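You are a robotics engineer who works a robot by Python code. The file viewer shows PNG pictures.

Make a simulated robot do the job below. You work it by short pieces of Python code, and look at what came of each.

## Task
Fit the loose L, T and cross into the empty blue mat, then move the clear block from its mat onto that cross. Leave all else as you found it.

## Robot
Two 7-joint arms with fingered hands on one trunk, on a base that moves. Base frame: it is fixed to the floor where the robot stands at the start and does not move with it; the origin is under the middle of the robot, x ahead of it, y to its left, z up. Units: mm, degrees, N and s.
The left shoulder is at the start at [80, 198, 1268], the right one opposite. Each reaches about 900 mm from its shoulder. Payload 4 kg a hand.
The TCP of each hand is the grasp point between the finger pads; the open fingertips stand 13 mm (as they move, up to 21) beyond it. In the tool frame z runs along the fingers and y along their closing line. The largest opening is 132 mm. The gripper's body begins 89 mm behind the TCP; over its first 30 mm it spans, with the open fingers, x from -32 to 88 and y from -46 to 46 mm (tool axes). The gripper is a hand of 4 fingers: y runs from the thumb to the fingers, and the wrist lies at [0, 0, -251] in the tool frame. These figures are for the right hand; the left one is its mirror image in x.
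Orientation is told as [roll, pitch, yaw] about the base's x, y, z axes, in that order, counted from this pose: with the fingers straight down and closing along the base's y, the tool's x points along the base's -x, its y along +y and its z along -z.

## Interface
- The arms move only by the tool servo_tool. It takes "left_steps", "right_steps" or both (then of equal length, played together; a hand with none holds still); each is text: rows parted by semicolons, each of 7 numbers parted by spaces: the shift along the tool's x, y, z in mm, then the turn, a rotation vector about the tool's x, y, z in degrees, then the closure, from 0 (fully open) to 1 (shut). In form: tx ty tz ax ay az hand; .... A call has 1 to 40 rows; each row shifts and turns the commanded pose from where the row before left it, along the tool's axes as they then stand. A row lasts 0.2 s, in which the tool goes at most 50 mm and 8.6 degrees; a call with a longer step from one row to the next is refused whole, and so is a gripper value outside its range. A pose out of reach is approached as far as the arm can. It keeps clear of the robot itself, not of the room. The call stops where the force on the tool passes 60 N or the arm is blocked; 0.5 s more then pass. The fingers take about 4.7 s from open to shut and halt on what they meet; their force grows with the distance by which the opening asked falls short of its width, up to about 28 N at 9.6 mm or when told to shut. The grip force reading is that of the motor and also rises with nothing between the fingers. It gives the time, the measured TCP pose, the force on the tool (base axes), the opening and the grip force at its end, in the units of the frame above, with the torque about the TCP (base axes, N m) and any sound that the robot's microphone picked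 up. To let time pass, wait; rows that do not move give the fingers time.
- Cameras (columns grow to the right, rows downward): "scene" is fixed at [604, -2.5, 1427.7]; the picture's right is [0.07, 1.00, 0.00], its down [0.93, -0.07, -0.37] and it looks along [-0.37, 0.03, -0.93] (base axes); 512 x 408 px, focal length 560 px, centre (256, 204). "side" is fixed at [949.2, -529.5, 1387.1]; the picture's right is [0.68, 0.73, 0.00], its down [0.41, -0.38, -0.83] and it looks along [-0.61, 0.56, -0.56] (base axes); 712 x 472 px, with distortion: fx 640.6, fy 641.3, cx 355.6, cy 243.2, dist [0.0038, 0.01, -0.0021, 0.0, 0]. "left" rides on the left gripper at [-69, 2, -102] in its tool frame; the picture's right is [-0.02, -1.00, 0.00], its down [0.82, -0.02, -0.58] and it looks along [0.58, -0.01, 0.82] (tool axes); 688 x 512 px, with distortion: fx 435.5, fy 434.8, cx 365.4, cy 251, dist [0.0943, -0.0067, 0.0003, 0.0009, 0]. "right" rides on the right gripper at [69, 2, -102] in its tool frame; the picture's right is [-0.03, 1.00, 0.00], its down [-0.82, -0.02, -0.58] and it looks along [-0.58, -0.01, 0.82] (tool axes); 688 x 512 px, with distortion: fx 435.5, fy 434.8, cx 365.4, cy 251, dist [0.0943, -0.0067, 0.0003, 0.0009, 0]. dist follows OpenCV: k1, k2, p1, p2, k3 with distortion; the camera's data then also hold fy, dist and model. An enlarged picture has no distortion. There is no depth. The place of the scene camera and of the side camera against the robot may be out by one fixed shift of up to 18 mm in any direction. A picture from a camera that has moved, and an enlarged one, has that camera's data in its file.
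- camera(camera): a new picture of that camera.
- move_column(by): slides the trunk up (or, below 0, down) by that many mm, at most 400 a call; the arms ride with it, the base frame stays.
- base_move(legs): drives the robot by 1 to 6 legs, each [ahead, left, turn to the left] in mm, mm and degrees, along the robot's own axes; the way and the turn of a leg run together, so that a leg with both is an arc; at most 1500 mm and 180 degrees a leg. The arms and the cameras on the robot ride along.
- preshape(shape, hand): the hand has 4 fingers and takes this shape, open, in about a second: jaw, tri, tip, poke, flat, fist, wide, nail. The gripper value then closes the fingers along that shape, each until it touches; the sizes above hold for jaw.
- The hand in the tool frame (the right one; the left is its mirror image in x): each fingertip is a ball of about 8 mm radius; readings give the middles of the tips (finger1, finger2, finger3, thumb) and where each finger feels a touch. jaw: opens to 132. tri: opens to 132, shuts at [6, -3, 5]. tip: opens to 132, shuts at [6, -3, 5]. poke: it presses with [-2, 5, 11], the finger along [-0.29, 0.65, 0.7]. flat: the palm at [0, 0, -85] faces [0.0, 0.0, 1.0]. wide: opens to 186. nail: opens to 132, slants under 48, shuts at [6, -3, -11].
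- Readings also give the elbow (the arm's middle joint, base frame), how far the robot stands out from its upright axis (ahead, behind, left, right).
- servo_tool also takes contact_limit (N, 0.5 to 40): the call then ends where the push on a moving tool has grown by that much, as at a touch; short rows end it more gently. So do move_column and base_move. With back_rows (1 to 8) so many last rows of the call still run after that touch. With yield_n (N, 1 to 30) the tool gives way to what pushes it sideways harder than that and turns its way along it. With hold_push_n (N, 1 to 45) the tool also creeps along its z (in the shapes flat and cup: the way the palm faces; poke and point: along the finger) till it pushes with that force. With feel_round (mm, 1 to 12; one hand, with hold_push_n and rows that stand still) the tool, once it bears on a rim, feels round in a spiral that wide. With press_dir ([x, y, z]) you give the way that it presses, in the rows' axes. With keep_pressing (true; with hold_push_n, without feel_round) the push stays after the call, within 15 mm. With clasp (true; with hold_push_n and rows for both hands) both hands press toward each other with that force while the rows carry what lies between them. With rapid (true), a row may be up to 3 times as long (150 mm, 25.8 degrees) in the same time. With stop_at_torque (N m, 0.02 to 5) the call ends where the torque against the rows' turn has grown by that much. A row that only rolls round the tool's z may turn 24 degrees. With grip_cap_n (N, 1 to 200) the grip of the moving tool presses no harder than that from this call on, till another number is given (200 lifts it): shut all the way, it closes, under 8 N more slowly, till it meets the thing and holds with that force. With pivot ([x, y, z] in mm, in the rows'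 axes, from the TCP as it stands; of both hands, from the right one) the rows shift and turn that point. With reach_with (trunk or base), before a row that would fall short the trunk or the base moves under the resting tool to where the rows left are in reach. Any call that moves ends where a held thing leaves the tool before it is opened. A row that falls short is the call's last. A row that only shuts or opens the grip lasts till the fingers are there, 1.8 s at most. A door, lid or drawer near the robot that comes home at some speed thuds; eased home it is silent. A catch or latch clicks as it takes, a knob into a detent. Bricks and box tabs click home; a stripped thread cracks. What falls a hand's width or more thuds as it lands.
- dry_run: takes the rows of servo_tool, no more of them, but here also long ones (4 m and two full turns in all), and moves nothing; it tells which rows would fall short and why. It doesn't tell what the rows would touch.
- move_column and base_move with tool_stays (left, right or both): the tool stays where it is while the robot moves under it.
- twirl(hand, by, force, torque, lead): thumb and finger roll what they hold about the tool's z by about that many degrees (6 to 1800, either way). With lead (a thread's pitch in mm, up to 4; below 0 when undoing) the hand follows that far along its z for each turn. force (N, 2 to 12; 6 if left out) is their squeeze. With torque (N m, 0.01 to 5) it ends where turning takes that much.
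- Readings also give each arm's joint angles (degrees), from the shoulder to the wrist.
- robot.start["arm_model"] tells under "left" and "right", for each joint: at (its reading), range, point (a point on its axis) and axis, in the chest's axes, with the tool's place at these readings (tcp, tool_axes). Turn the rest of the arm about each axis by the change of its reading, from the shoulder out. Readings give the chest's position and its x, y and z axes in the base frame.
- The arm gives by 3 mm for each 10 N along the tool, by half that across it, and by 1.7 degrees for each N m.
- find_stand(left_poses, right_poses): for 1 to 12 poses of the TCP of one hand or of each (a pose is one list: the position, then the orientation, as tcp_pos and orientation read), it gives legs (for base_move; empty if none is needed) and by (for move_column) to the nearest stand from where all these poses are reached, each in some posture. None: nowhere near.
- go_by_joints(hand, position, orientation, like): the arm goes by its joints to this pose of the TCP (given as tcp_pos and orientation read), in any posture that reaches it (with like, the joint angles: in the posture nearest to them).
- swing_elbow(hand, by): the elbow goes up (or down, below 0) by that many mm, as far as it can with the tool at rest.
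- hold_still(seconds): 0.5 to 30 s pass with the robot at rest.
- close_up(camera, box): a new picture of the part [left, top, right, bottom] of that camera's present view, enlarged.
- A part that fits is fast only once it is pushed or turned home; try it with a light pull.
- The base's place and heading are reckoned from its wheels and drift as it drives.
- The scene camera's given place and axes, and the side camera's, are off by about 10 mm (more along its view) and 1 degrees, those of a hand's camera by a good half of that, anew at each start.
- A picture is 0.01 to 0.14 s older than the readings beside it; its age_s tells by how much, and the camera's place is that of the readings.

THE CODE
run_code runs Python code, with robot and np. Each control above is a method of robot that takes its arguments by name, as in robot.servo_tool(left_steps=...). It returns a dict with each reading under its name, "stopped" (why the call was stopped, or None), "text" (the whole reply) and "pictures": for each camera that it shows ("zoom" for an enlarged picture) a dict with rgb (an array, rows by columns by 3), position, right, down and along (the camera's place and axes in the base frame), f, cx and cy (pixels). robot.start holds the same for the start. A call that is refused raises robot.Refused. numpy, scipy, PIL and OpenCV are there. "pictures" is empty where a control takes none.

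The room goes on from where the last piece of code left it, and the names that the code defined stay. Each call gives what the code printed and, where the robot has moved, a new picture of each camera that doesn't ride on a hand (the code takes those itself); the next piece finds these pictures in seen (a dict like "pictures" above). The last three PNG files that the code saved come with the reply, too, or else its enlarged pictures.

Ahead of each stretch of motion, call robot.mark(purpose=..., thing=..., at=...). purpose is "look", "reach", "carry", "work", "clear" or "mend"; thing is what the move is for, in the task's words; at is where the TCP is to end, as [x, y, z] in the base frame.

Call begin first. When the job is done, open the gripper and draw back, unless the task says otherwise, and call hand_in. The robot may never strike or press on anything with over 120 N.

Request:
begin()

```text
The code runs in /workdir/runs/start0.
t: 0.0
left_tcp_pos: [346.0, 174.9, 874.0]
left_orientation: [-0.1, 0.0, 0.0]
left_ft_force: [-0.3, 0.0, 0.0]
left_wrist_torque: [-0.01, 0.01, -0.02]
left_finger_gap: 131.7
left_gripper_force: 0.1
left_shape: jaw
left_fingertips: [[-18.0, 74.6, 4.8], [17.6, 73.2, 4.7], [18.5, -74.1, 4.1], [-18.5, -73.5, 4.8]]
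left_joint angles: [-4.7, -64.6, 95.1, 76.8, 51.5, -136.7, 146.2]
left_elbow: [43.3, 198.8, 1070.1]
right_tcp_pos: [363.9, -137.5, 890.0]
right_orientation: [0.0, 0.0, 0.0]
right_ft_force: [-0.4, 0.2, 0.4]
right_wrist_torque: [0.02, -0.03, -0.01]
right_finger_gap: 131.8
right_gripper_force: 0.0
right_shape: jaw
right_fingertips: [[18.0, 74.0, 4.8], [-18.4, 74.1, 4.5], [-17.8, -74.8, 4.6], [17.6, -74.1, 4.2]]
right_joint angles: [-12.0, -45.5, 78.9, 84.8, 105.9, 163.9, 27.9]
right_elbow: [84.6, -195.6, 1028.8]
trunk travel left (down, up): [-678.0, 162.0]
robot x, y, heading: [-0.6, 1.7, -0.1]
stands out: [441.0, 275.0, 275.0, 286.0]
chest position: [0.4, 0.4, 1267.9]
chest axes: [[1.0, 0.0, -0.0008], [0.0, 1.0, -0.0001], [0.0008, 0.0001, 1.0]]
at 0 s; pictures: scene, side
```

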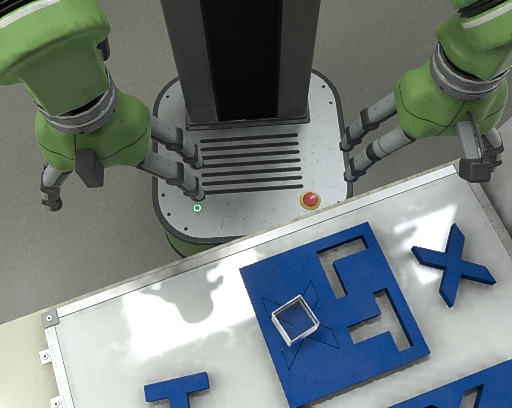

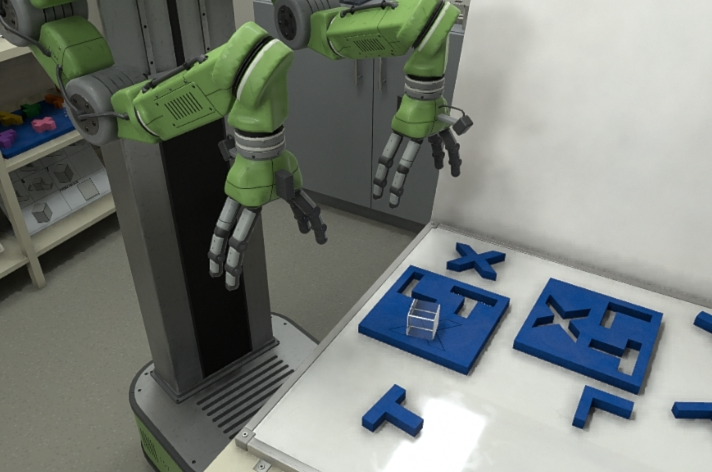

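```python
from PIL import Image
import cv2, json
print(robot.start.keys())
for k,v in robot.start['pictures'].items():
    print(k,{a:b for a,b in v.items() if a!='rgb'})
print(robot.start['arm_model'])
def save(p,name,s=1):
    im=Image.fromarray(p['rgb'] if isinstance(p,dict) else p)
    if s!=1: im=im.resize((int(im.width*s),int(im.height*s)),Image.LANCZOS)
    im.save(name)
L=robot.camera(camera='left'); R=robot.camera(camera='right')
print(L['text']); print(L['pictures'].keys())
save(L['pictures']['left'],'l.png'); save(R['pictures']['right'],'r.png')
z=robot.close_up(camera='side',box=[340,220,712,472])
print(z['text'],{a:b for a,b in z['pictures']['zoom'].items() if a!='rgb'}, z['pictures']['zoom']['rgb'].shape)
save(z['pictures']['zoom'],'z.png')
```

```text
dict_keys(['stopped', 'text', 't', 'left_tcp_pos', 'left_orientation', 'left_ft_force', 'left_wrist_torque', 'left_finger_gap', 'left_gripper_force', 'left_shape', 'left_fingertips', 'left_joint angles', 'left_elbow', 'right_tcp_pos', 'right_orientation', 'right_ft_force', 'right_wrist_torque', 'right_finger_gap', 'right_gripper_force', 'right_shape', 'right_fingertips', 'right_joint angles', 'right_elbow', 'trunk travel left (down, up)', 'robot x, y, heading', 'stands out', 'chest position', 'chest axes', 'pictures', 'arm_model'])
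scene {'position': array([ 604. ,   -2.5, 1427.7]), 'right': array([0.072 , 0.9974, 0.    ]), 'down': array([ 0.9252, -0.0668, -0.3735]), 'along': array([-0.3725,  0.0269, -0.9276]), 'f': 560.5, 'cx': 256.0, 'cy': 204.0, 'age_s': 0.09}
right {'position': array([ 293.7, -134.5,  991.1]), 'right': array([ 2.600e-02,  9.997e-01, -3.000e-04]), 'down': array([ 0.816 , -0.021 ,  0.5777]), 'along': array([ 0.5775, -0.0153, -0.8162]), 'f': 435.5, 'cx': 365.4, 'cy': 251.0, 'fy': 434.8, 'dist': array([ 0.0943, -0.0067,  0.0003,  0.0009,  0.    ]), 'model': 'radial', 'age_s': 0.046}
left {'position': array([415.6, 178.4, 975.7]), 'right': array([ 0.0261, -0.9997, -0.0017]), 'down': array([-0.8157, -0.0224,  0.5779]), 'along': array([-0.5778, -0.0136, -0.8161]), 'f': 435.5, 'cx': 365.4, 'cy': 251.0, 'fy': 434.8, 'dist': array([ 0.0943, -0.0067,  0.0003,  0.0009,  0.    ]), 'model': 'radial', 'age_s': 0.052}
side {'position': array([ 949.2, -529.5, 1387.1]), 'right': array([0.6794, 0.7338, 0.    ]), 'down': array([ 0.4109, -0.3805, -0.8285]), 'along': array([-0.6079,  0.5629, -0.56  ]), 'f': 640.6, 'cx': 355.6, 'cy': 243.2, 'fy': 641.3, 'dist': array([ 0.0038,  0.01  , -0.0021,  0.    ,  0.    ]), 'model': 'radial', 'age_s': 0.066}
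{'left': {'at': [-4.7, -64.65, 95.06, 76.81, 51.52, -136.69, 146.23], 'range': [[-107.0, 107.0], [-66.0, 124.0], [-26.0, 95.0], [2.0, 147.0], [-164.0, 164.0], [-164.0, 164.0], [-172.0, 172.0]], 'point': [[79.0, 197.4, 100.3], [79.0, 197.4, 0.2], [-72.2, 209.9, -71.8], [43.6, 200.4, -198.3], [147.2, 191.9, -203.8], [344.7, 175.6, -142.2], [344.8, 175.6, -212.2]], 'axis': [[-0.0008, -0.0001, 1.0], [-0.082, -0.9966, -0.0001], [-0.082, -0.9966, -0.0001], [-0.082, -0.9966, -0.0001], [-0.9517, 0.0783, -0.2968], [-0.7207, -0.4814, 0.4989], [-0.0015, -0.0006, 1.0]], 'slides': [False, False, False, False, False, False, False], 'tcp': [345.0, 175.8, -393.5], 'tool_axes': [[-1.0, 0.0004, -0.0015], [0.0004, 1.0, 0.0006], [0.0015, 0.0006, -1.0]]}, 'right': {'at': [-12.0, -45.52, 78.87, 84.76, 105.86, 163.87, 27.86], 'range': [[-107.0, 107.0], [-66.0, 124.0], [-26.0, 95.0], [2.0, 147.0], [-164.0, 164.0], [-164.0, 164.0], [-172.0, 172.0]], 'point': [[79.0, -197.6, 100.2], [79.0, -197.6, 0.2], [-38.1, -222.5, -117.6], [81.7, -197.1, -238.0], [182.6, -175.6, -223.7], [361.5, -137.6, -125.8], [361.6, -137.5, -195.8]], 'axis': [[0.0008, 0.0001, -1.0], [0.2079, -0.9781, 0.0001], [0.2079, -0.9781, 0.0001], [0.2079, -0.9781, 0.0001], [0.8625, 0.1834, 0.4717], [0.7665, 0.4048, -0.4985], [0.0017, 0.0009, -1.0]], 'slides': [False, False, False, False, False, False, False], 'tcp': [361.9, -137.4, -377.1], 'tool_axes': [[-1.0, 0.0004, -0.0017], [0.0004, 1.0, 0.0009], [0.0017, 0.0009, -1.0]]}}
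taken
dict_keys(['left'])
1.88 times; it has an f, cx and cy of its own {'position': array([ 949.2, -529.5, 1387.1]), 'right': array([0.6794, 0.7338, 0.    ]), 'down': array([ 0.4109, -0.3805, -0.8285]), 'along': array([-0.6079,  0.5629, -0.56  ]), 'f': 1206.3, 'cx': 35.7, 'cy': 43.5, 'age_s': 0.066} (475, 712, 3)
at 0 s; pictures: l.png, r.png, z.png
```

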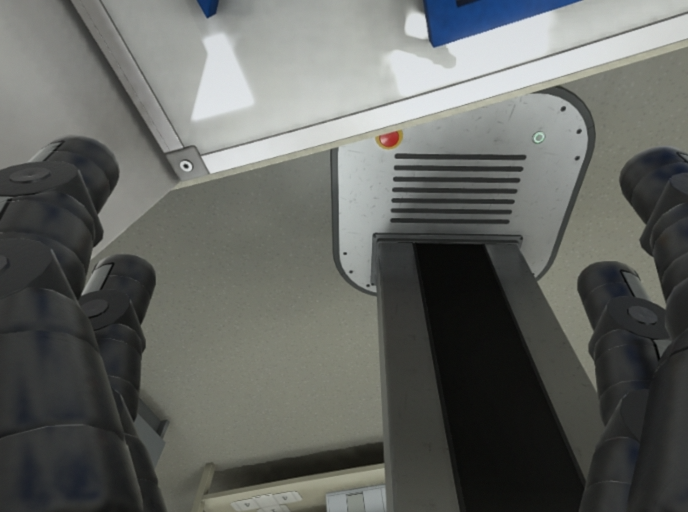

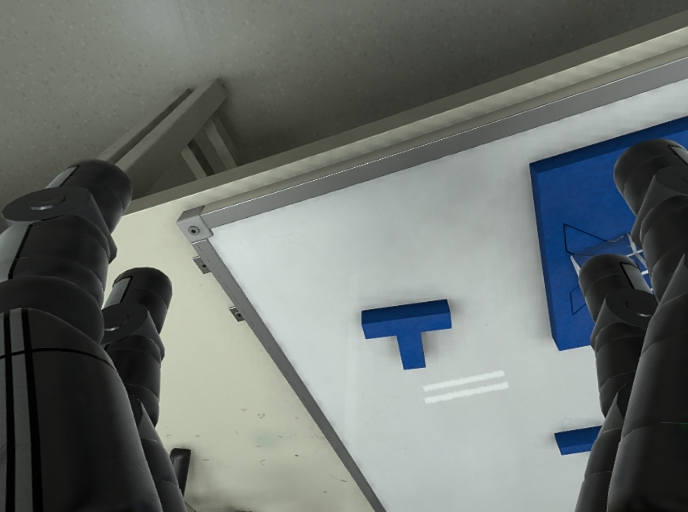

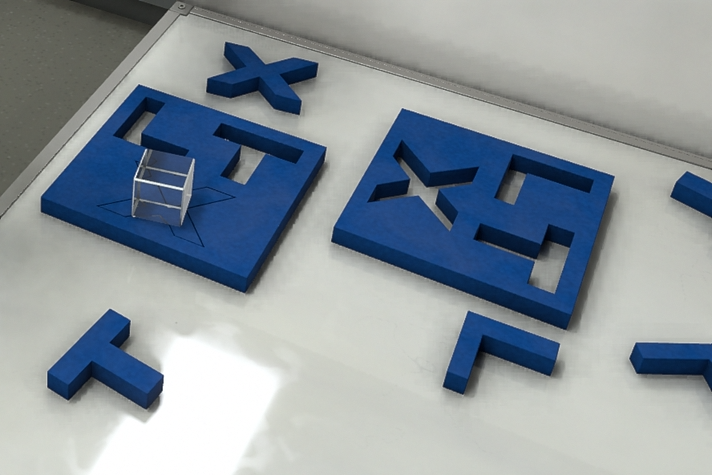

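```python
Z={}
def cu(cam,box,name):
    z=robot.close_up(camera=cam,box=box); p=z['pictures']['zoom']; Z[name]=p; save(p,name+'.png'); print(name,z['text'],p['f'],p['cx'],p['cy'],p['rgb'].shape); return p
cu('side',[592,280,712,440],'s_far')
cu('side',[500,270,680,400],'s_mat')
cu('scene',[230,200,512,408],'c_all')
```

```text
s_far 2.97 times; it has an f, cx and cy of its own 1901.6 -367.8 -109.8 (475, 712, 3)
s_mat 3.65 times; it has an f, cx and cy of its own 2338.9 -499.2 -98.2 (475, 712, 3)
c_all 1.82 times; it has an f, cx and cy of its own 1017.6 47.2 37.6 (408, 512, 3)
at 0 s; pictures: s_far.png, s_mat.png, c_all.png
```

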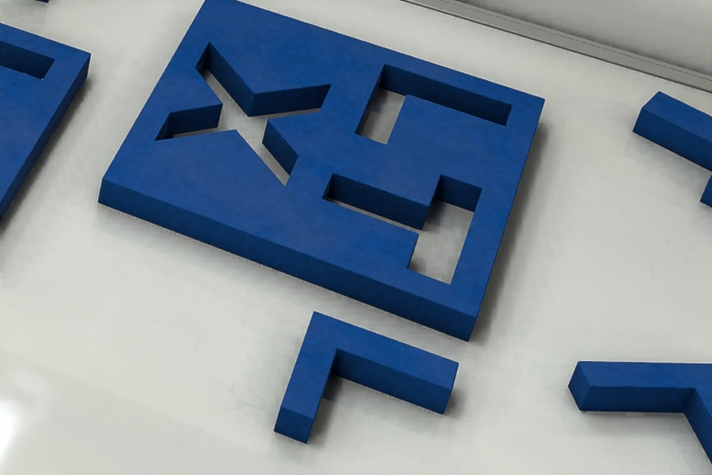

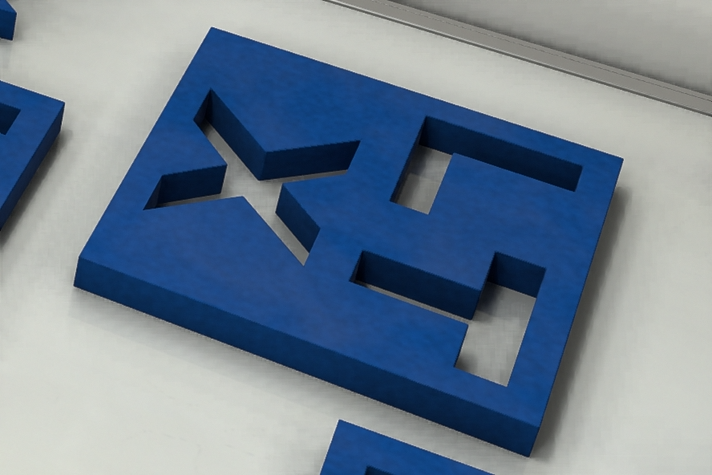

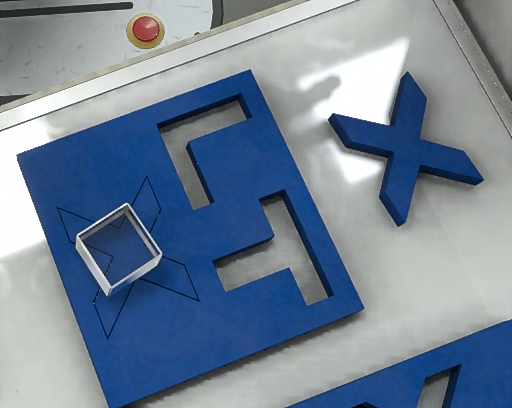

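```python
def K(p): 
    return np.array([[p['f'],0,p['cx']],[0,p.get('fy',p['f']),p['cy']],[0,0,1.]])
def Rm(p):
    R=np.stack([p['right'],p['down'],p['along']],1).astype(float)
    u,_,vt=np.linalg.svd(R); return u@vt
def ray(p,uv):
    uv=np.array(uv,float).reshape(-1,1,2)
    d=np.array(p.get('dist',np.zeros(5)),float)
    n=cv2.undistortPoints(uv,K(p),d).reshape(-1,2)
    r=np.c_[n,np.ones(len(n))]@Rm(p).T
    return r/np.linalg.norm(r,axis=1,keepdims=True)
def onz(p,uv,z):
    r=ray(p,uv); c=np.array(p['position'],float)
    return c+r*((z-c[2])/r[:,2:3])
def proj(p,P):
    P=np.array(P,float).reshape(-1,3)
    q=(P-p['position'])@Rm(p)
    x=q[:,0]/q[:,2]; y=q[:,1]/q[:,2]
    d=np.array(p.get('dist',np.zeros(5)),float)
    r2=x*x+y*y; k=1+d[0]*r2+d[1]*r2*r2+d[4]*r2**3
    xd=x*k+2*d[2]*x*y+d[3]*(r2+2*x*x); yd=y*k+d[2]*(r2+2*y*y)+2*d[3]*x*y
    return np.c_[xd*p['f']+p['cx'],yd*p.get('fy',p['f'])+p['cy']]
def tri(obs):
    A=np.zeros((3,3)); b=np.zeros(3)
    for p,uv in obs:
        r=ray(p,uv)[0]; M=np.eye(3)-np.outer(r,r); A+=M; b+=M@np.array(p['position'])
    X=np.linalg.solve(A,b)
    res=[np.linalg.norm(np.cross(X-p['position'],ray(p,uv)[0])) for p,uv in obs]
    return X.round(1),np.round(res,1)
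P0=robot.start['pictures']; zs=z['pictures']['zoom']
np.set_printoptions(suppress=True,precision=2,linewidth=160)
print('matA near right',tri([(Z['c_all'],(17,156)),(zs,(41,197)),(P0['right'],(535,173))]))
print('matA near left',tri([(Z['c_all'],(251,70)),(zs,(139,85))]))
print('matA far left',tri([(Z['c_all'],(364,308)),(zs,(326,148))]))
print('screw R',tri([(P0['scene'],(49,318)),(P0['side'],(245,434)),(P0['right'],(193,231))]))
print('screw L',tri([(P0['left'],(186,166)),(zs,(181,6))]))
cu('scene',[130,340,230,408],'c_T')
cu('scene',[400,215,512,315],'c_X')
cu('scene',[250,270,350,380],'c_B')
```

```text
matA near right (array([413.6, -21.4, 735.4]), array([11.5,  5.2, 10.2]))
matA near left (array([352.9, 162. , 725.3]), array([6.3, 6.3]))
matA far left (array([527.8, 211.5, 728.3]), array([6.4, 6.4]))
screw R (array([ 456.5, -259.2,  725. ]), array([7.6, 5.8, 4.5]))
screw L (array([300.6, 276.9, 738.9]), array([5.3, 5.3]))
c_T 5.12 times; it has an f, cx and cy of its own 2869.7 645.1 -636.5 (408, 512, 3)
c_X 4.08 times; it has an f, cx and cy of its own 2286.8 -532.5 -44.9 (408, 512, 3)
c_B 3.71 times; it has an f, cx and cy of its own 2078.9 92.8 -244.8 (408, 512, 3)
at 0 s; pictures: c_T.png, c_X.png, c_B.png
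```

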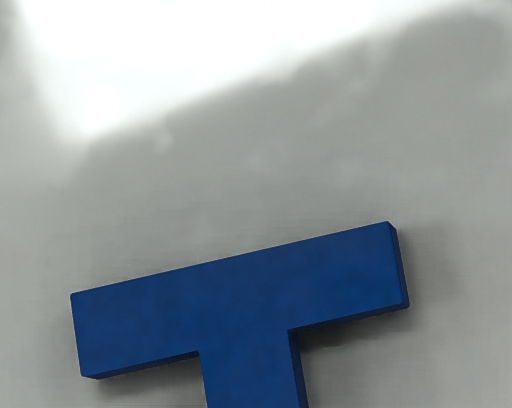

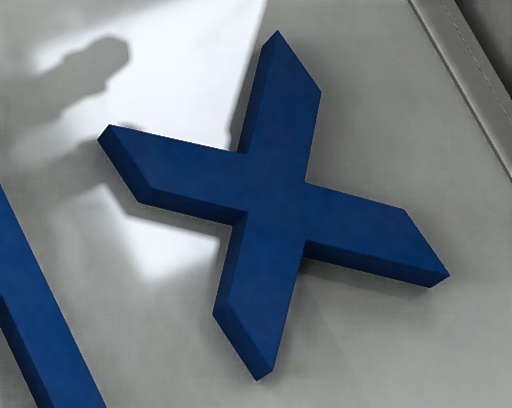

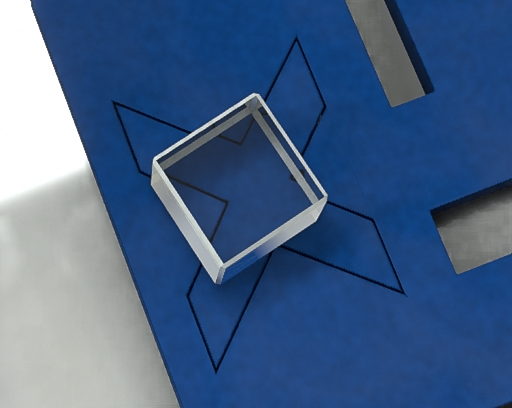

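```python
def ortho(p,z,x0,x1,y0,y1,s=2,grid=50):
    # picture: up = +x, left = +y
    xs=x1-(np.arange(int((x1-x0)*s))+.5)/s; ys=y1-(np.arange(int((y1-y0)*s))+.5)/s
    X,Y=np.meshgrid(xs,ys,indexing='ij')
    PP=np.c_[X.ravel(),Y.ravel(),np.full(X.size,z)]
    uv=proj(p,PP).reshape(X.shape+(2,)).astype(np.float32)
    q=(PP-p['position'])@Rm(p); bad=((q[:,2]<=0)|(np.hypot(q[:,0],q[:,1])>1.3*q[:,2])).reshape(X.shape)
    im=cv2.remap(p['rgb'],uv[...,0],uv[...,1],cv2.INTER_CUBIC); im[bad]=0
    im=np.ascontiguousarray(im)
    if grid:
        for x in range(int(np.ceil(x0/grid))*grid,int(x1),grid):
            r=int((x1-x)*s); cv2.line(im,(0,r),(im.shape[1],r),(255,200,0),1); cv2.putText(im,str(x),(2,r-2),0,.4,(255,0,0),1)
        for y in range(int(np.ceil(y0/grid))*grid,int(y1),grid):
            c=int((y1-y)*s); cv2.line(im,(c,0),(c,im.shape[0]),(255,200,0),1); cv2.putText(im,str(y),(c+2,12),0,.4,(255,0,0),1)
    return im
save(ortho(zs,730,280,950,-280,480,1.4),'o.png')
save(P0['side'],'side2.png',2)
```

```text
at 0 s; pictures: o.png, side2.png
```

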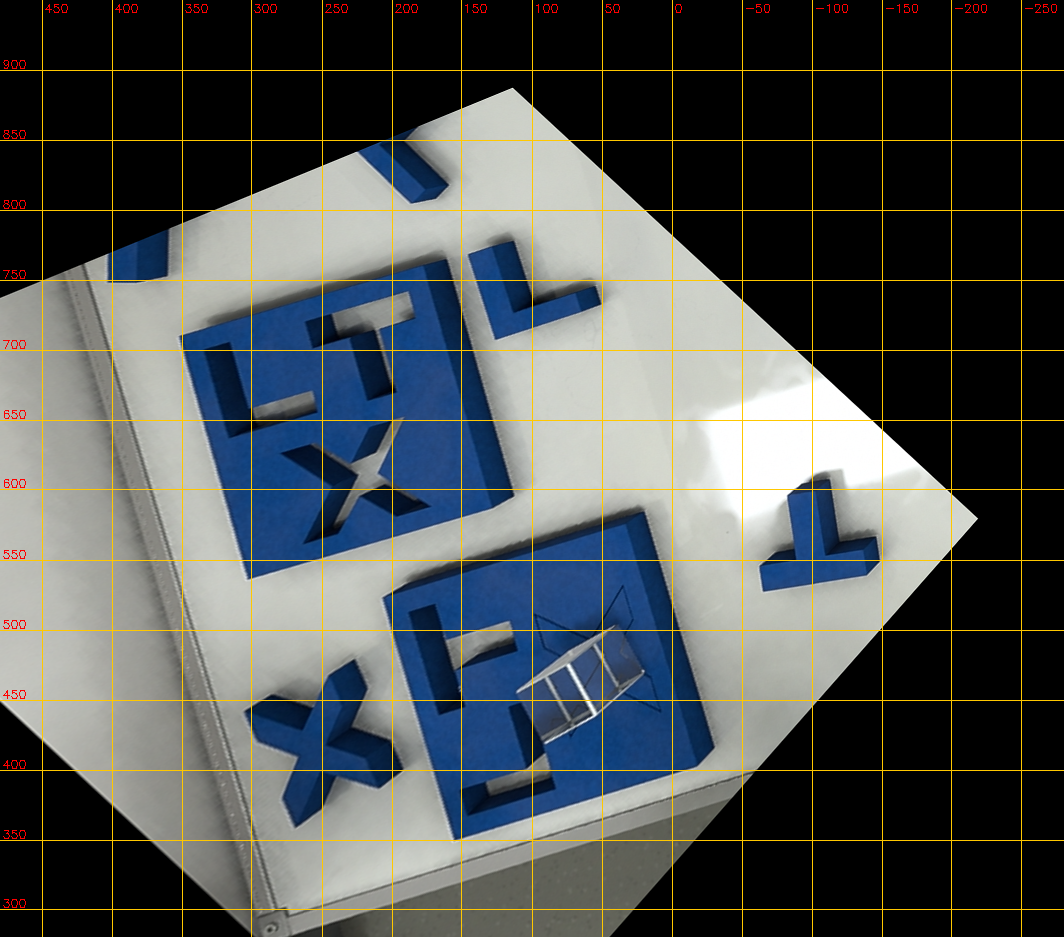

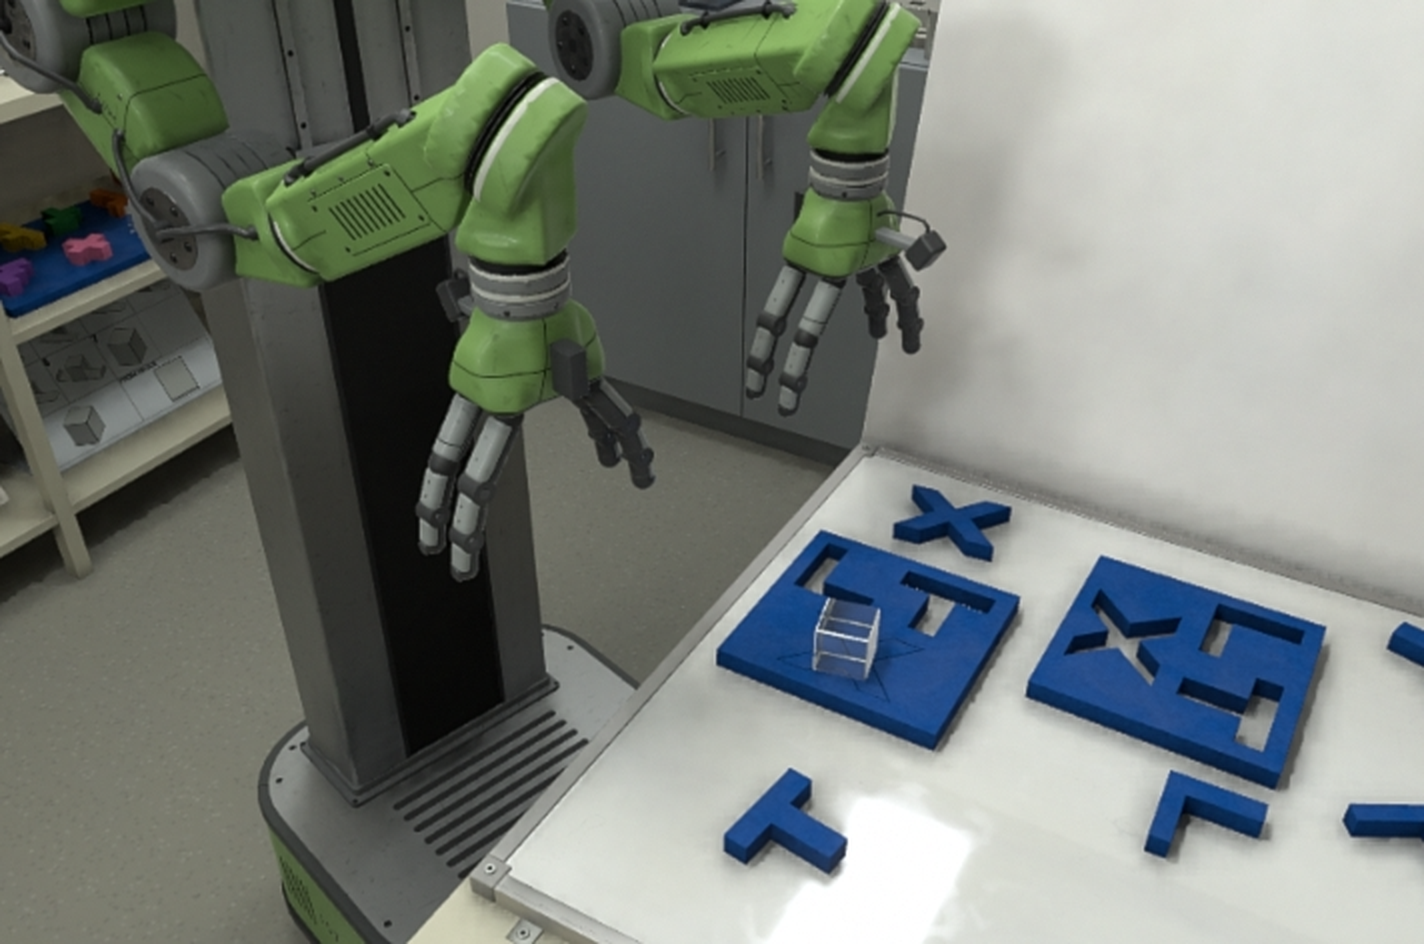

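```python
def cu_at(cam,P,name,w=119):
    p0=P0[cam]; u,v=proj(p0,P)[0]; H,W=p0['rgb'].shape[:2]; h=w*H/W
    l=min(max(0,u-w/2),W-w); t=min(max(0,v-h/2),H-h)
    z=robot.close_up(camera=cam,box=[int(l),int(t),int(l+w),int(t+h)]); Z[name]=z['pictures']['zoom']; return Z[name]
spots={'Lp':(740,100),'Lh':(670,295),'LhA':(405,115),'Tp':(565,-100),'Th':(705,220),'ThA':(480,150),'Xp':(420,255),'Xh':(605,225),'XhA':(475,55)}
tiles=[]
for n,(x,y) in spots.items():
    p=cu_at('side',(x,y,730),'s_'+n,w=125)
    o=ortho(p,730,x-65,x+65,y-65,y+65,3.5,grid=0)
    o=np.clip(255*(o/255.)**0.6,0,255).astype(np.uint8)
    cv2.putText(o,n,(5,15),0,.5,(255,0,0),1); tiles.append(o)
save(np.vstack([np.hstack(tiles[i:i+3]) for i in (0,3,6)]),'t.png')
```

```text
at 0 s; pictures: t.png
```

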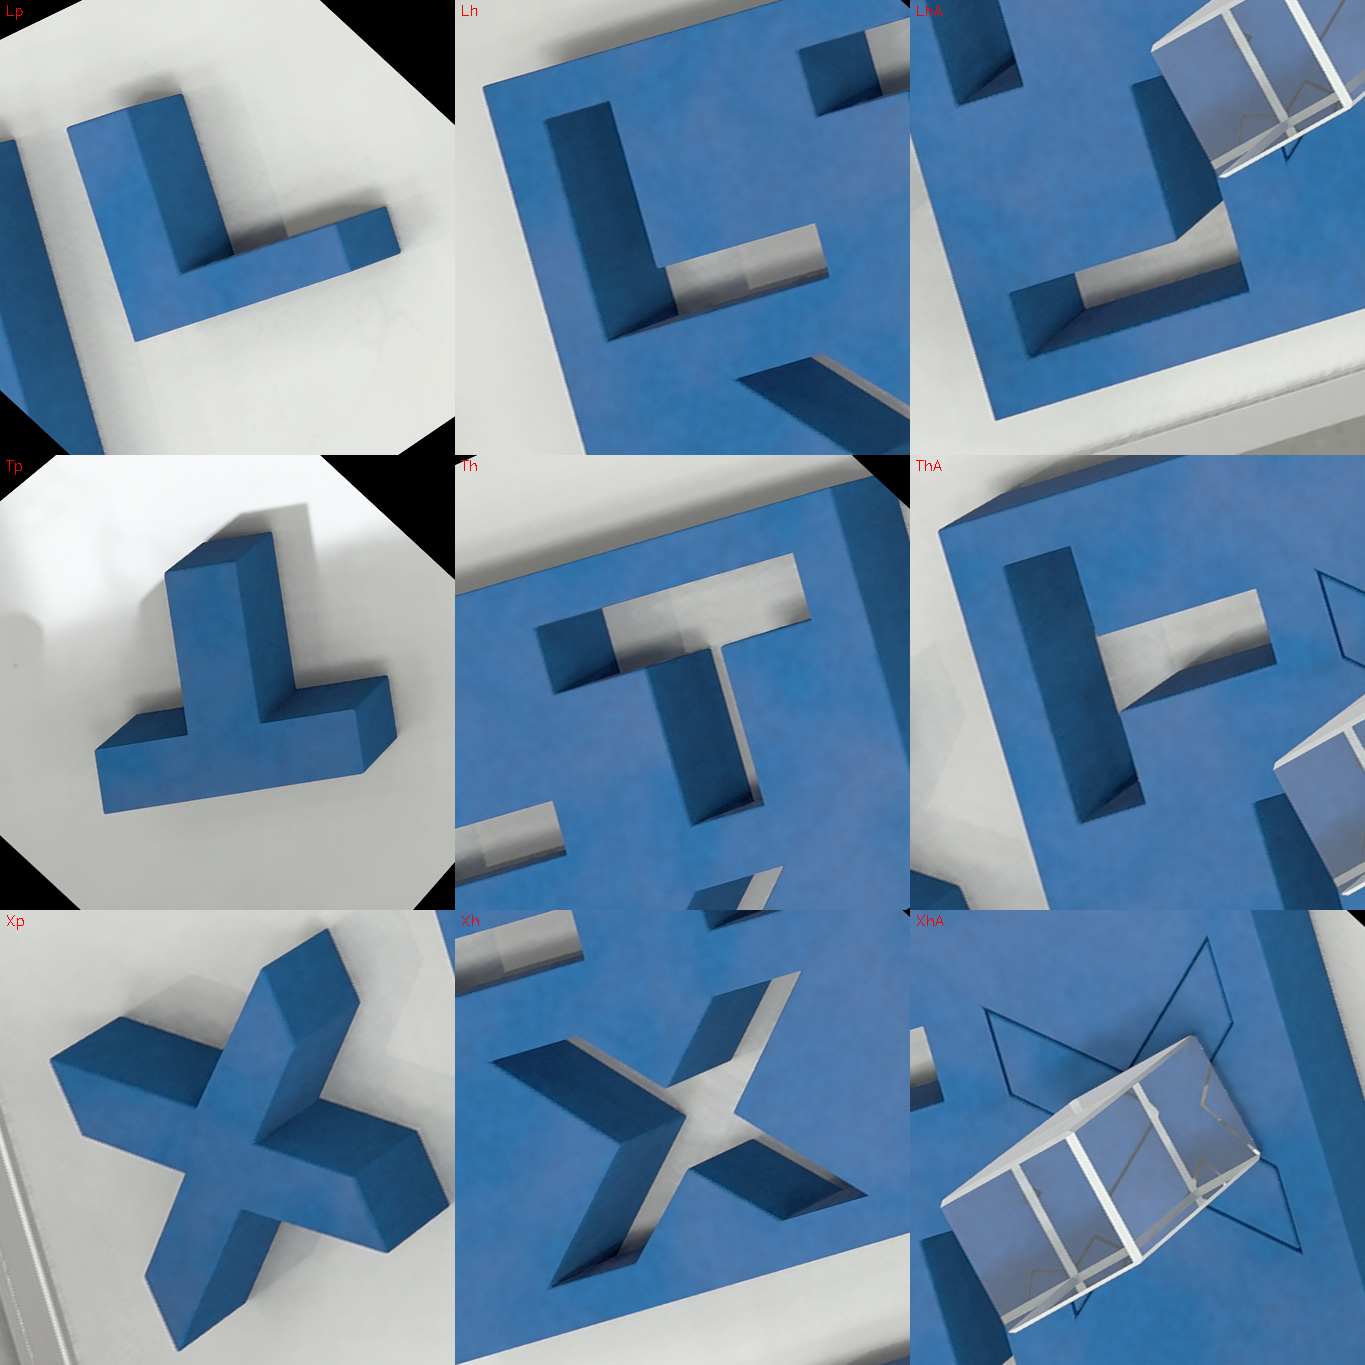

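```python
print('red',tri([(P0['scene'],(310,199)),(P0['left'],(389,138))]))
g=tri([(P0['scene'],(197,208)),(P0['left'],(538,137))]);print('green',g)
zb=g[0][2]
print('base outline',onz(P0['scene'],[(155,200),(165,230),(190,243),(230,241),(352,190),(345,110),(320,72),(160,95)],zb))
print('leg foot',onz(P0['right'],[(222,85),(190,90),(215,120),(235,165)],0))
print('wall/floor from left cam',onz(P0['left'],[(175,188),(100,250)],0))
print('table edge left cam',onz(P0['left'],[(178,188),(400,136),(686,55),(75,0),(168,155)],715))
print('table edge right cam',onz(P0['right'],[(125,205),(400,110),(686,12)],705))
print('wall foot side',onz(P0['side'],[(432,221),(570,260),(711,304)],720))
poses=[[745,128,738,0,0,17],[675,317,745,0,0,16],[575,-96,738,0,0,9],[690,218,745,0,0,-164],[420,257,738,0,0,24],[607,225,745,0,0,-74],[470,50,760,0,0,-60],[745,128,800,0,0,17]]
print(robot.find_stand(left_poses=poses))
print(robot.find_stand(right_poses=poses))
cu('side',[380,0,560,250],'wall')
cu('left',[0,0,344,256],'lz')
cu('scene',[380,80,512,260],'cw')
```

```text
red (array([181.6, 139.1, 371. ]), array([4.7, 4.7]))
green (array([162. , -96.2, 310. ]), array([6.3, 6.3]))
base outline [[ 130.19 -186.6   310.  ]
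 [ 200.31 -165.89  310.  ]
 [ 232.89 -114.08  310.  ]
 [ 234.53  -30.41  310.  ]
 [ 137.47  240.19  310.  ]
 [ -63.08  251.37  310.  ]
 [-170.97  205.84  310.  ]
 [-134.32 -173.68  310.  ]]
leg foot [[ 547.4  -451.21   -0.  ]
 [ 557.31 -521.92    0.  ]
 [ 622.17 -484.25    0.  ]
 [ 731.19 -462.29    0.  ]]
wall/floor from left cam [[ -98.41  633.82    0.  ]
 [-291.14  868.66    0.  ]]
table edge left cam [[278.33 298.17 715.  ]
 [318.26 155.08 715.  ]
 [363.43   7.34 715.  ]
 [380.97 323.24 715.  ]
 [301.08 298.99 715.  ]]
table edge right cam [[ 450.32 -314.49  705.  ]
 [ 384.4  -114.51  705.  ]
 [ 338.62   41.28  705.  ]]
wall foot side [[269.85 303.54 720.  ]
 [525.29 385.69 720.  ]
 [748.22 444.56 720.  ]]
{'stopped': None, 'text': 'legs: [[300.0, -75.0, 0.0]]\nby: 0.0', 'legs': [[300.0, -75.0, 0.0]], 'by': 0.0, 'pictures': {}}
{'stopped': None, 'text': 'legs: [[225.0, 150.0, 0.0], [0.0, 0.0, 15.0]]\nby: 0.0', 'legs': [[225.0, 150.0, 0.0], [0.0, 0.0, 15.0]], 'by': 0.0, 'pictures': {}}
wall 1.91 times; it has an f, cx and cy of its own 1220.6 138.1 461.3 (475, 712, 3)
lz 2.04 times; it has an f, cx and cy of its own 889.9 711.0 499.3 (510, 688, 3)
cw 2.27 times; it has an f, cx and cy of its own 1270.4 -68.3 281.1 (408, 512, 3)
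at 0 s; pictures: scene, side, wall.png, lz.png, cw.png
```

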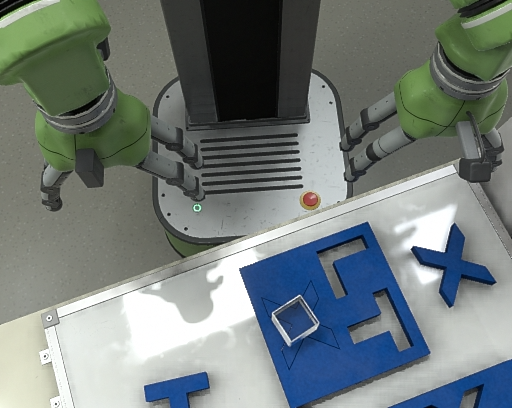

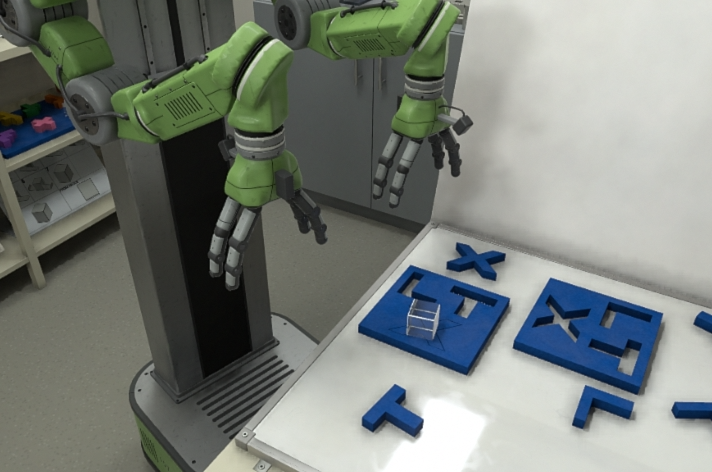

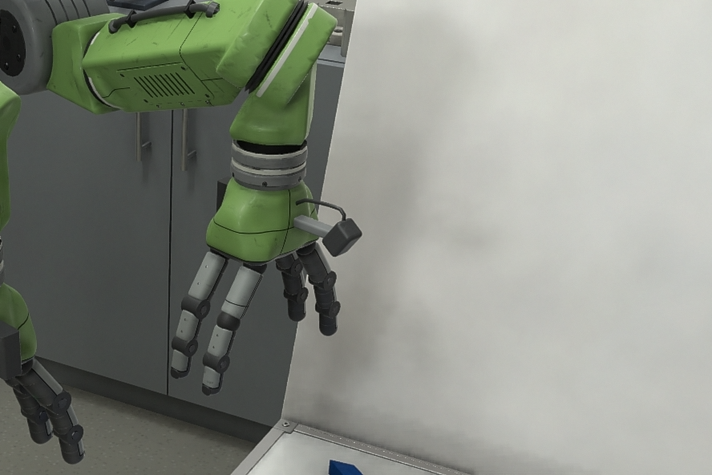

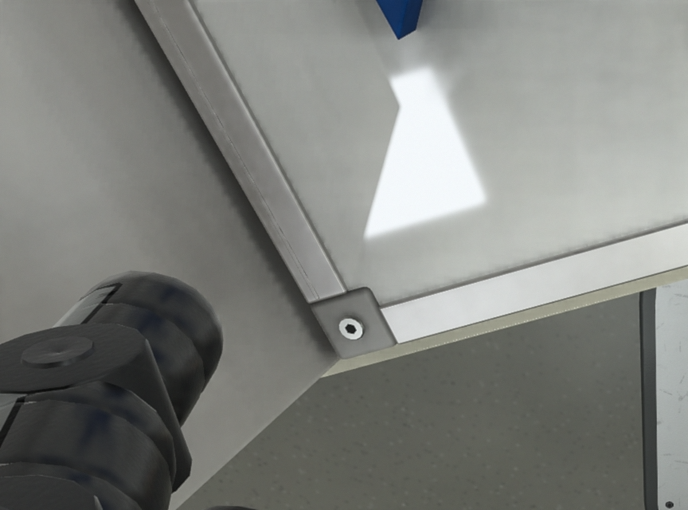

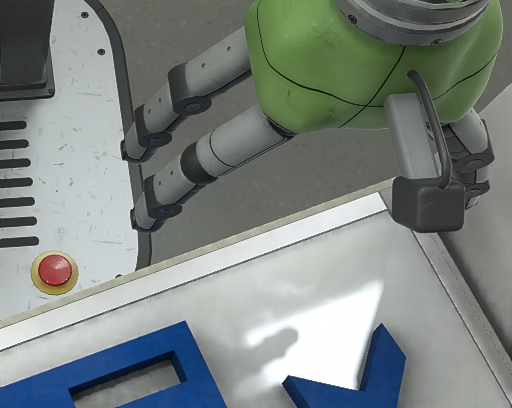

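```python
from scipy.spatial.transform import Rotation as Ro, Slerp
from scipy.optimize import least_squares
R0=np.diag([-1.,1,-1])
def Rt(rpy): return Ro.from_euler('xyz',rpy,degrees=True).as_matrix()@R0
def rpy_of(R): return Ro.from_matrix(R@R0).as_euler('xyz',degrees=True)
def rows_from(p,R,poses):
    out=[]; p=np.array(p,float)
    for q,Rq,g in poses:
        d=R.T@(np.array(q)-p); a=Ro.from_matrix(R.T@Rq).as_rotvec(degrees=True)
        out.append(' '.join('%.3f'%v for v in [*d,*a])+' %.4f'%g); p=np.array(q,float); R=Rq
    return '; '.join(out)
S=robot.start
def dry(seq,shift):
    ps=[(np.array(q[:3])-[*shift,0],Rt([0,0,q[3]]),0.0) for q in seq]
    r=robot.dry_run(left_steps=rows_from(S['left_tcp_pos'],Rt(S['left_orientation']),ps)); return r
seq=[(745,128,800,17),(745,128,736,17),(745,128,780,17),(675,317,780,16),(675,317,736,16),(675,317,800,16),(575,-96,800,9),(575,-96,736,9),(575,-96,820,9),(640,60,820,-80),(690,218,780,-164),(690,218,736,-164),(690,218,800,-164),(420,257,800,-66),(420,257,736,-66),(420,257,790,-66),(607,225,790,16),(607,225,736,16),(607,225,830,16),(470,50,830,-60),(470,50,760,-60),(470,50,800,-60),(607,225,800,-60),(607,225,760,-60)]
for sh in [(150,-110),(180,-100),(130,-130)]:
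    r=dry(seq,sh); print(sh,r['text'])
print(r.keys())
```

```text
(150, -110) left hand would fall short: row 14 (row 14: the arm would meet the robot's body; short by 22.0 mm and 8.0 degrees; another posture of the arm reaches the last pose; with reach_with the robot looks for a place from which the rows are in reach)
left fingertips at the last pose, as now bent (base frame): [[530.0, 357.0, 756.0], [512.0, 389.0, 756.0], [384.0, 315.0, 756.0], [402.0, 283.0, 756.0]]
(180, -100) left hand would fall short: row 14 (row 14: the arm would meet the robot's body; short by 66.0 mm and 24.0 degrees; another posture of the arm reaches the last pose; with reach_with the robot looks for a place from which the rows are in reach)
left fingertips at the last pose, as now bent (base frame): [[500.0, 347.0, 756.0], [482.0, 379.0, 756.0], [354.0, 305.0, 756.0], [372.0, 273.0, 756.0]]
(130, -130) every row is in reach
left fingertips at the last pose, as now bent (base frame): [[550.0, 377.0, 756.0], [532.0, 409.0, 756.0], [404.0, 335.0, 756.0], [422.0, 303.0, 756.0]]
dict_keys(['stopped', 'text', 'every row is in reach', 'left fingertips at the last pose, as now bent (base frame)', 'pictures'])
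at 0 s; pictures: scene, side
```

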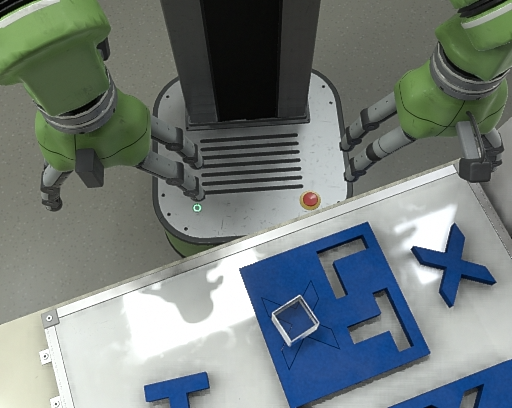

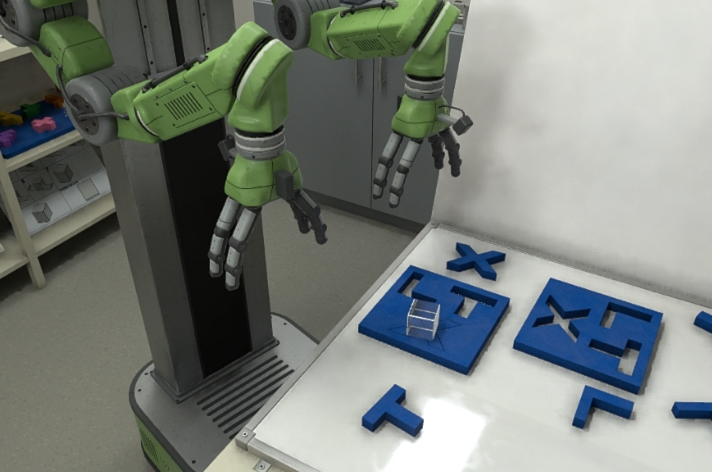

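```python
for sh in [(110,-130),(120,-150),(110,-110),(140,-140),(130,-120),(100,-140)]:
    r=dry(seq,sh); print(sh,r['text'].split('\n')[0][:200])
for n,P in {'matB':(650,240,730),'matA':(465,95,730)}.items(): cu_at('side',P,'s0_'+n,w=190)
cu_at('side',(470,50,750),'s0_block'); save(Z['s0_block'],'b.png')
cu_at('scene',(470,50,750),'c0_block',w=86); save(Z['c0_block'],'b2.png',1.5)
```

```text
(110, -130) every row is in reach
(120, -150) every row is in reach
(110, -110) every row is in reach
(140, -140) every row is in reach
(130, -120) every row is in reach
(100, -140) every row is in reach
at 0 s; pictures: scene, side, b.png, b2.png
```

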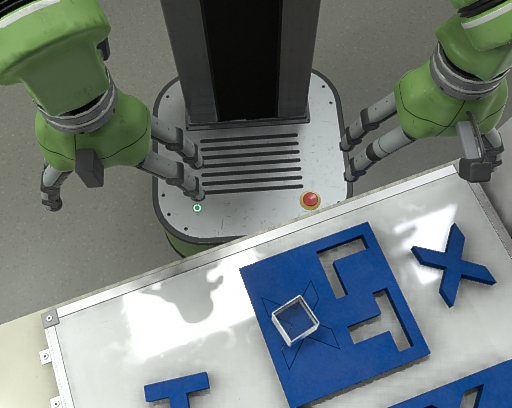

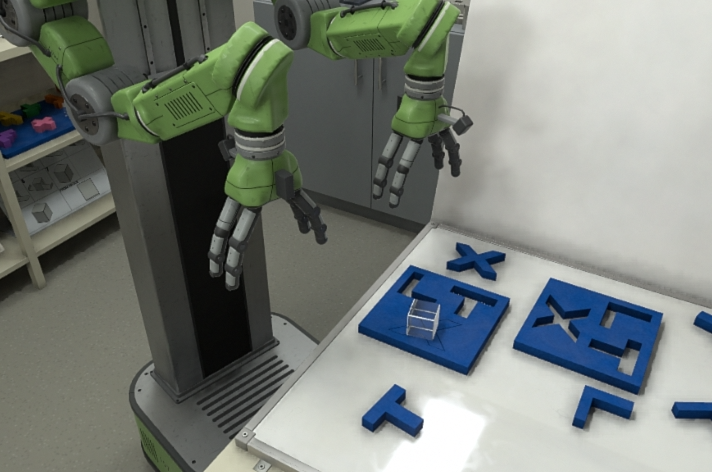

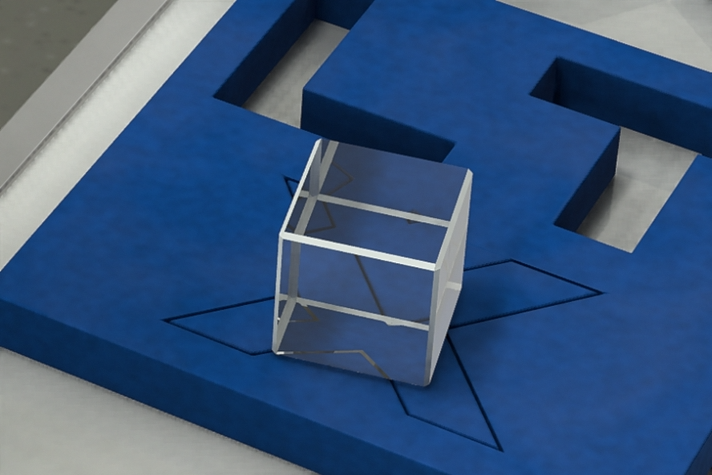

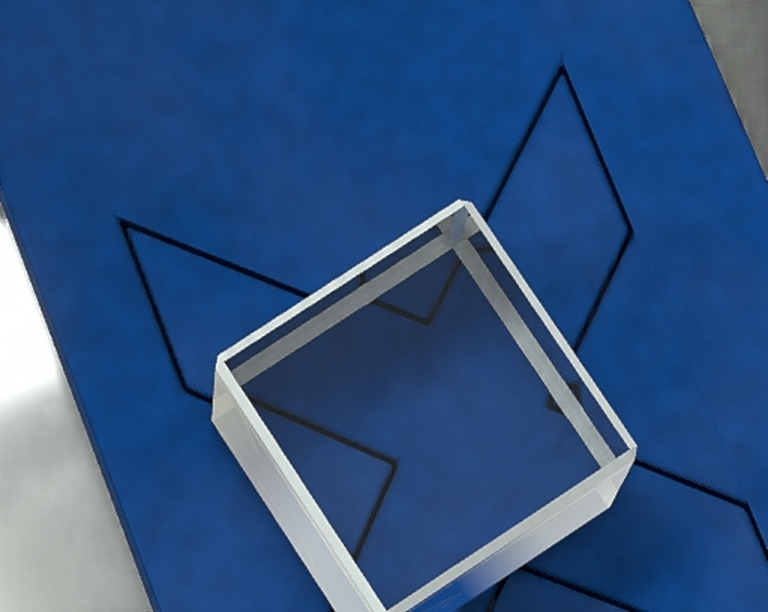

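```python
robot.mark(purpose='reach',thing='loose L',at=[466,45,874])
r=robot.base_move(legs=[[120,-130,0]]); print(r['text'])
last=r
V=[]
def snap(name,zoom=False):
    c=robot.camera(camera='left'); p=c['pictures']['left']
    v=dict(name=name,p=p,pos=np.array(last['left_tcp_pos'],float),rpy=np.array(last['left_orientation'],float),tips=np.array(last['left_fingertips']),zooms=[])
    if zoom:
        for b in ([0,0,344,256],[344,0,688,256],[0,256,344,512],[344,256,688,512],[193,120,537,376]):
            v['zooms'].append(robot.close_up(camera='left',box=b)['pictures']['zoom'])
    V.append(v); save(p,'h.png',1.5); return v
snap('v0',True)
pr=robot.camera(camera='right')['pictures']['right']; save(pr,'r.png')
```

```text
t: 2.0
left_tcp_pos: [469.1, 45.5, 874.2]
left_orientation: [0.0, 0.1, 0.1]
left_ft_force: [0.7, -0.5, 1.0]
left_wrist_torque: [0.01, 0.02, 0.0]
left_finger_gap: 131.7
left_gripper_force: 0.1
left_shape: jaw
left_fingertips: [[-18.0, 74.6, 4.8], [17.6, 73.2, 4.7], [18.5, -74.1, 4.1], [-18.5, -73.5, 4.8]]
left_joint angles: [-4.6, -64.6, 95.1, 76.7, 51.6, -136.8, 146.2]
left_elbow: [170.8, 71.1, 1071.6]
right_tcp_pos: [486.0, -267.6, 890.3]
right_orientation: [0.1, 0.1, 0.1]
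right_ft_force: [-0.6, 0.5, -0.6]
right_wrist_torque: [-0.01, 0.07, -0.02]
right_finger_gap: 131.8
right_gripper_force: 0.0
right_shape: jaw
right_fingertips: [[18.0, 74.0, 4.8], [-18.4, 74.1, 4.5], [-17.8, -74.8, 4.6], [17.6, -74.1, 4.2]]
right_joint angles: [-12.0, -45.5, 78.9, 84.7, 105.9, 163.9, 27.8]
right_elbow: [206.8, -326.8, 1028.6]
trunk travel left (down, up): [-678.0, 162.0]
robot x, y, heading: [123.5, -129.7, 0.3]
stands out: [442.0, 275.0, 275.0, 287.0]
chest position: [123.5, -131.3, 1268.1]
chest axes: [[1.0, 0.0023, -0.0018], [-0.0023, 1.0, 0.001], [0.0018, -0.001, 1.0]]
at 2 s; pictures: scene, side, h.png, r.png
```

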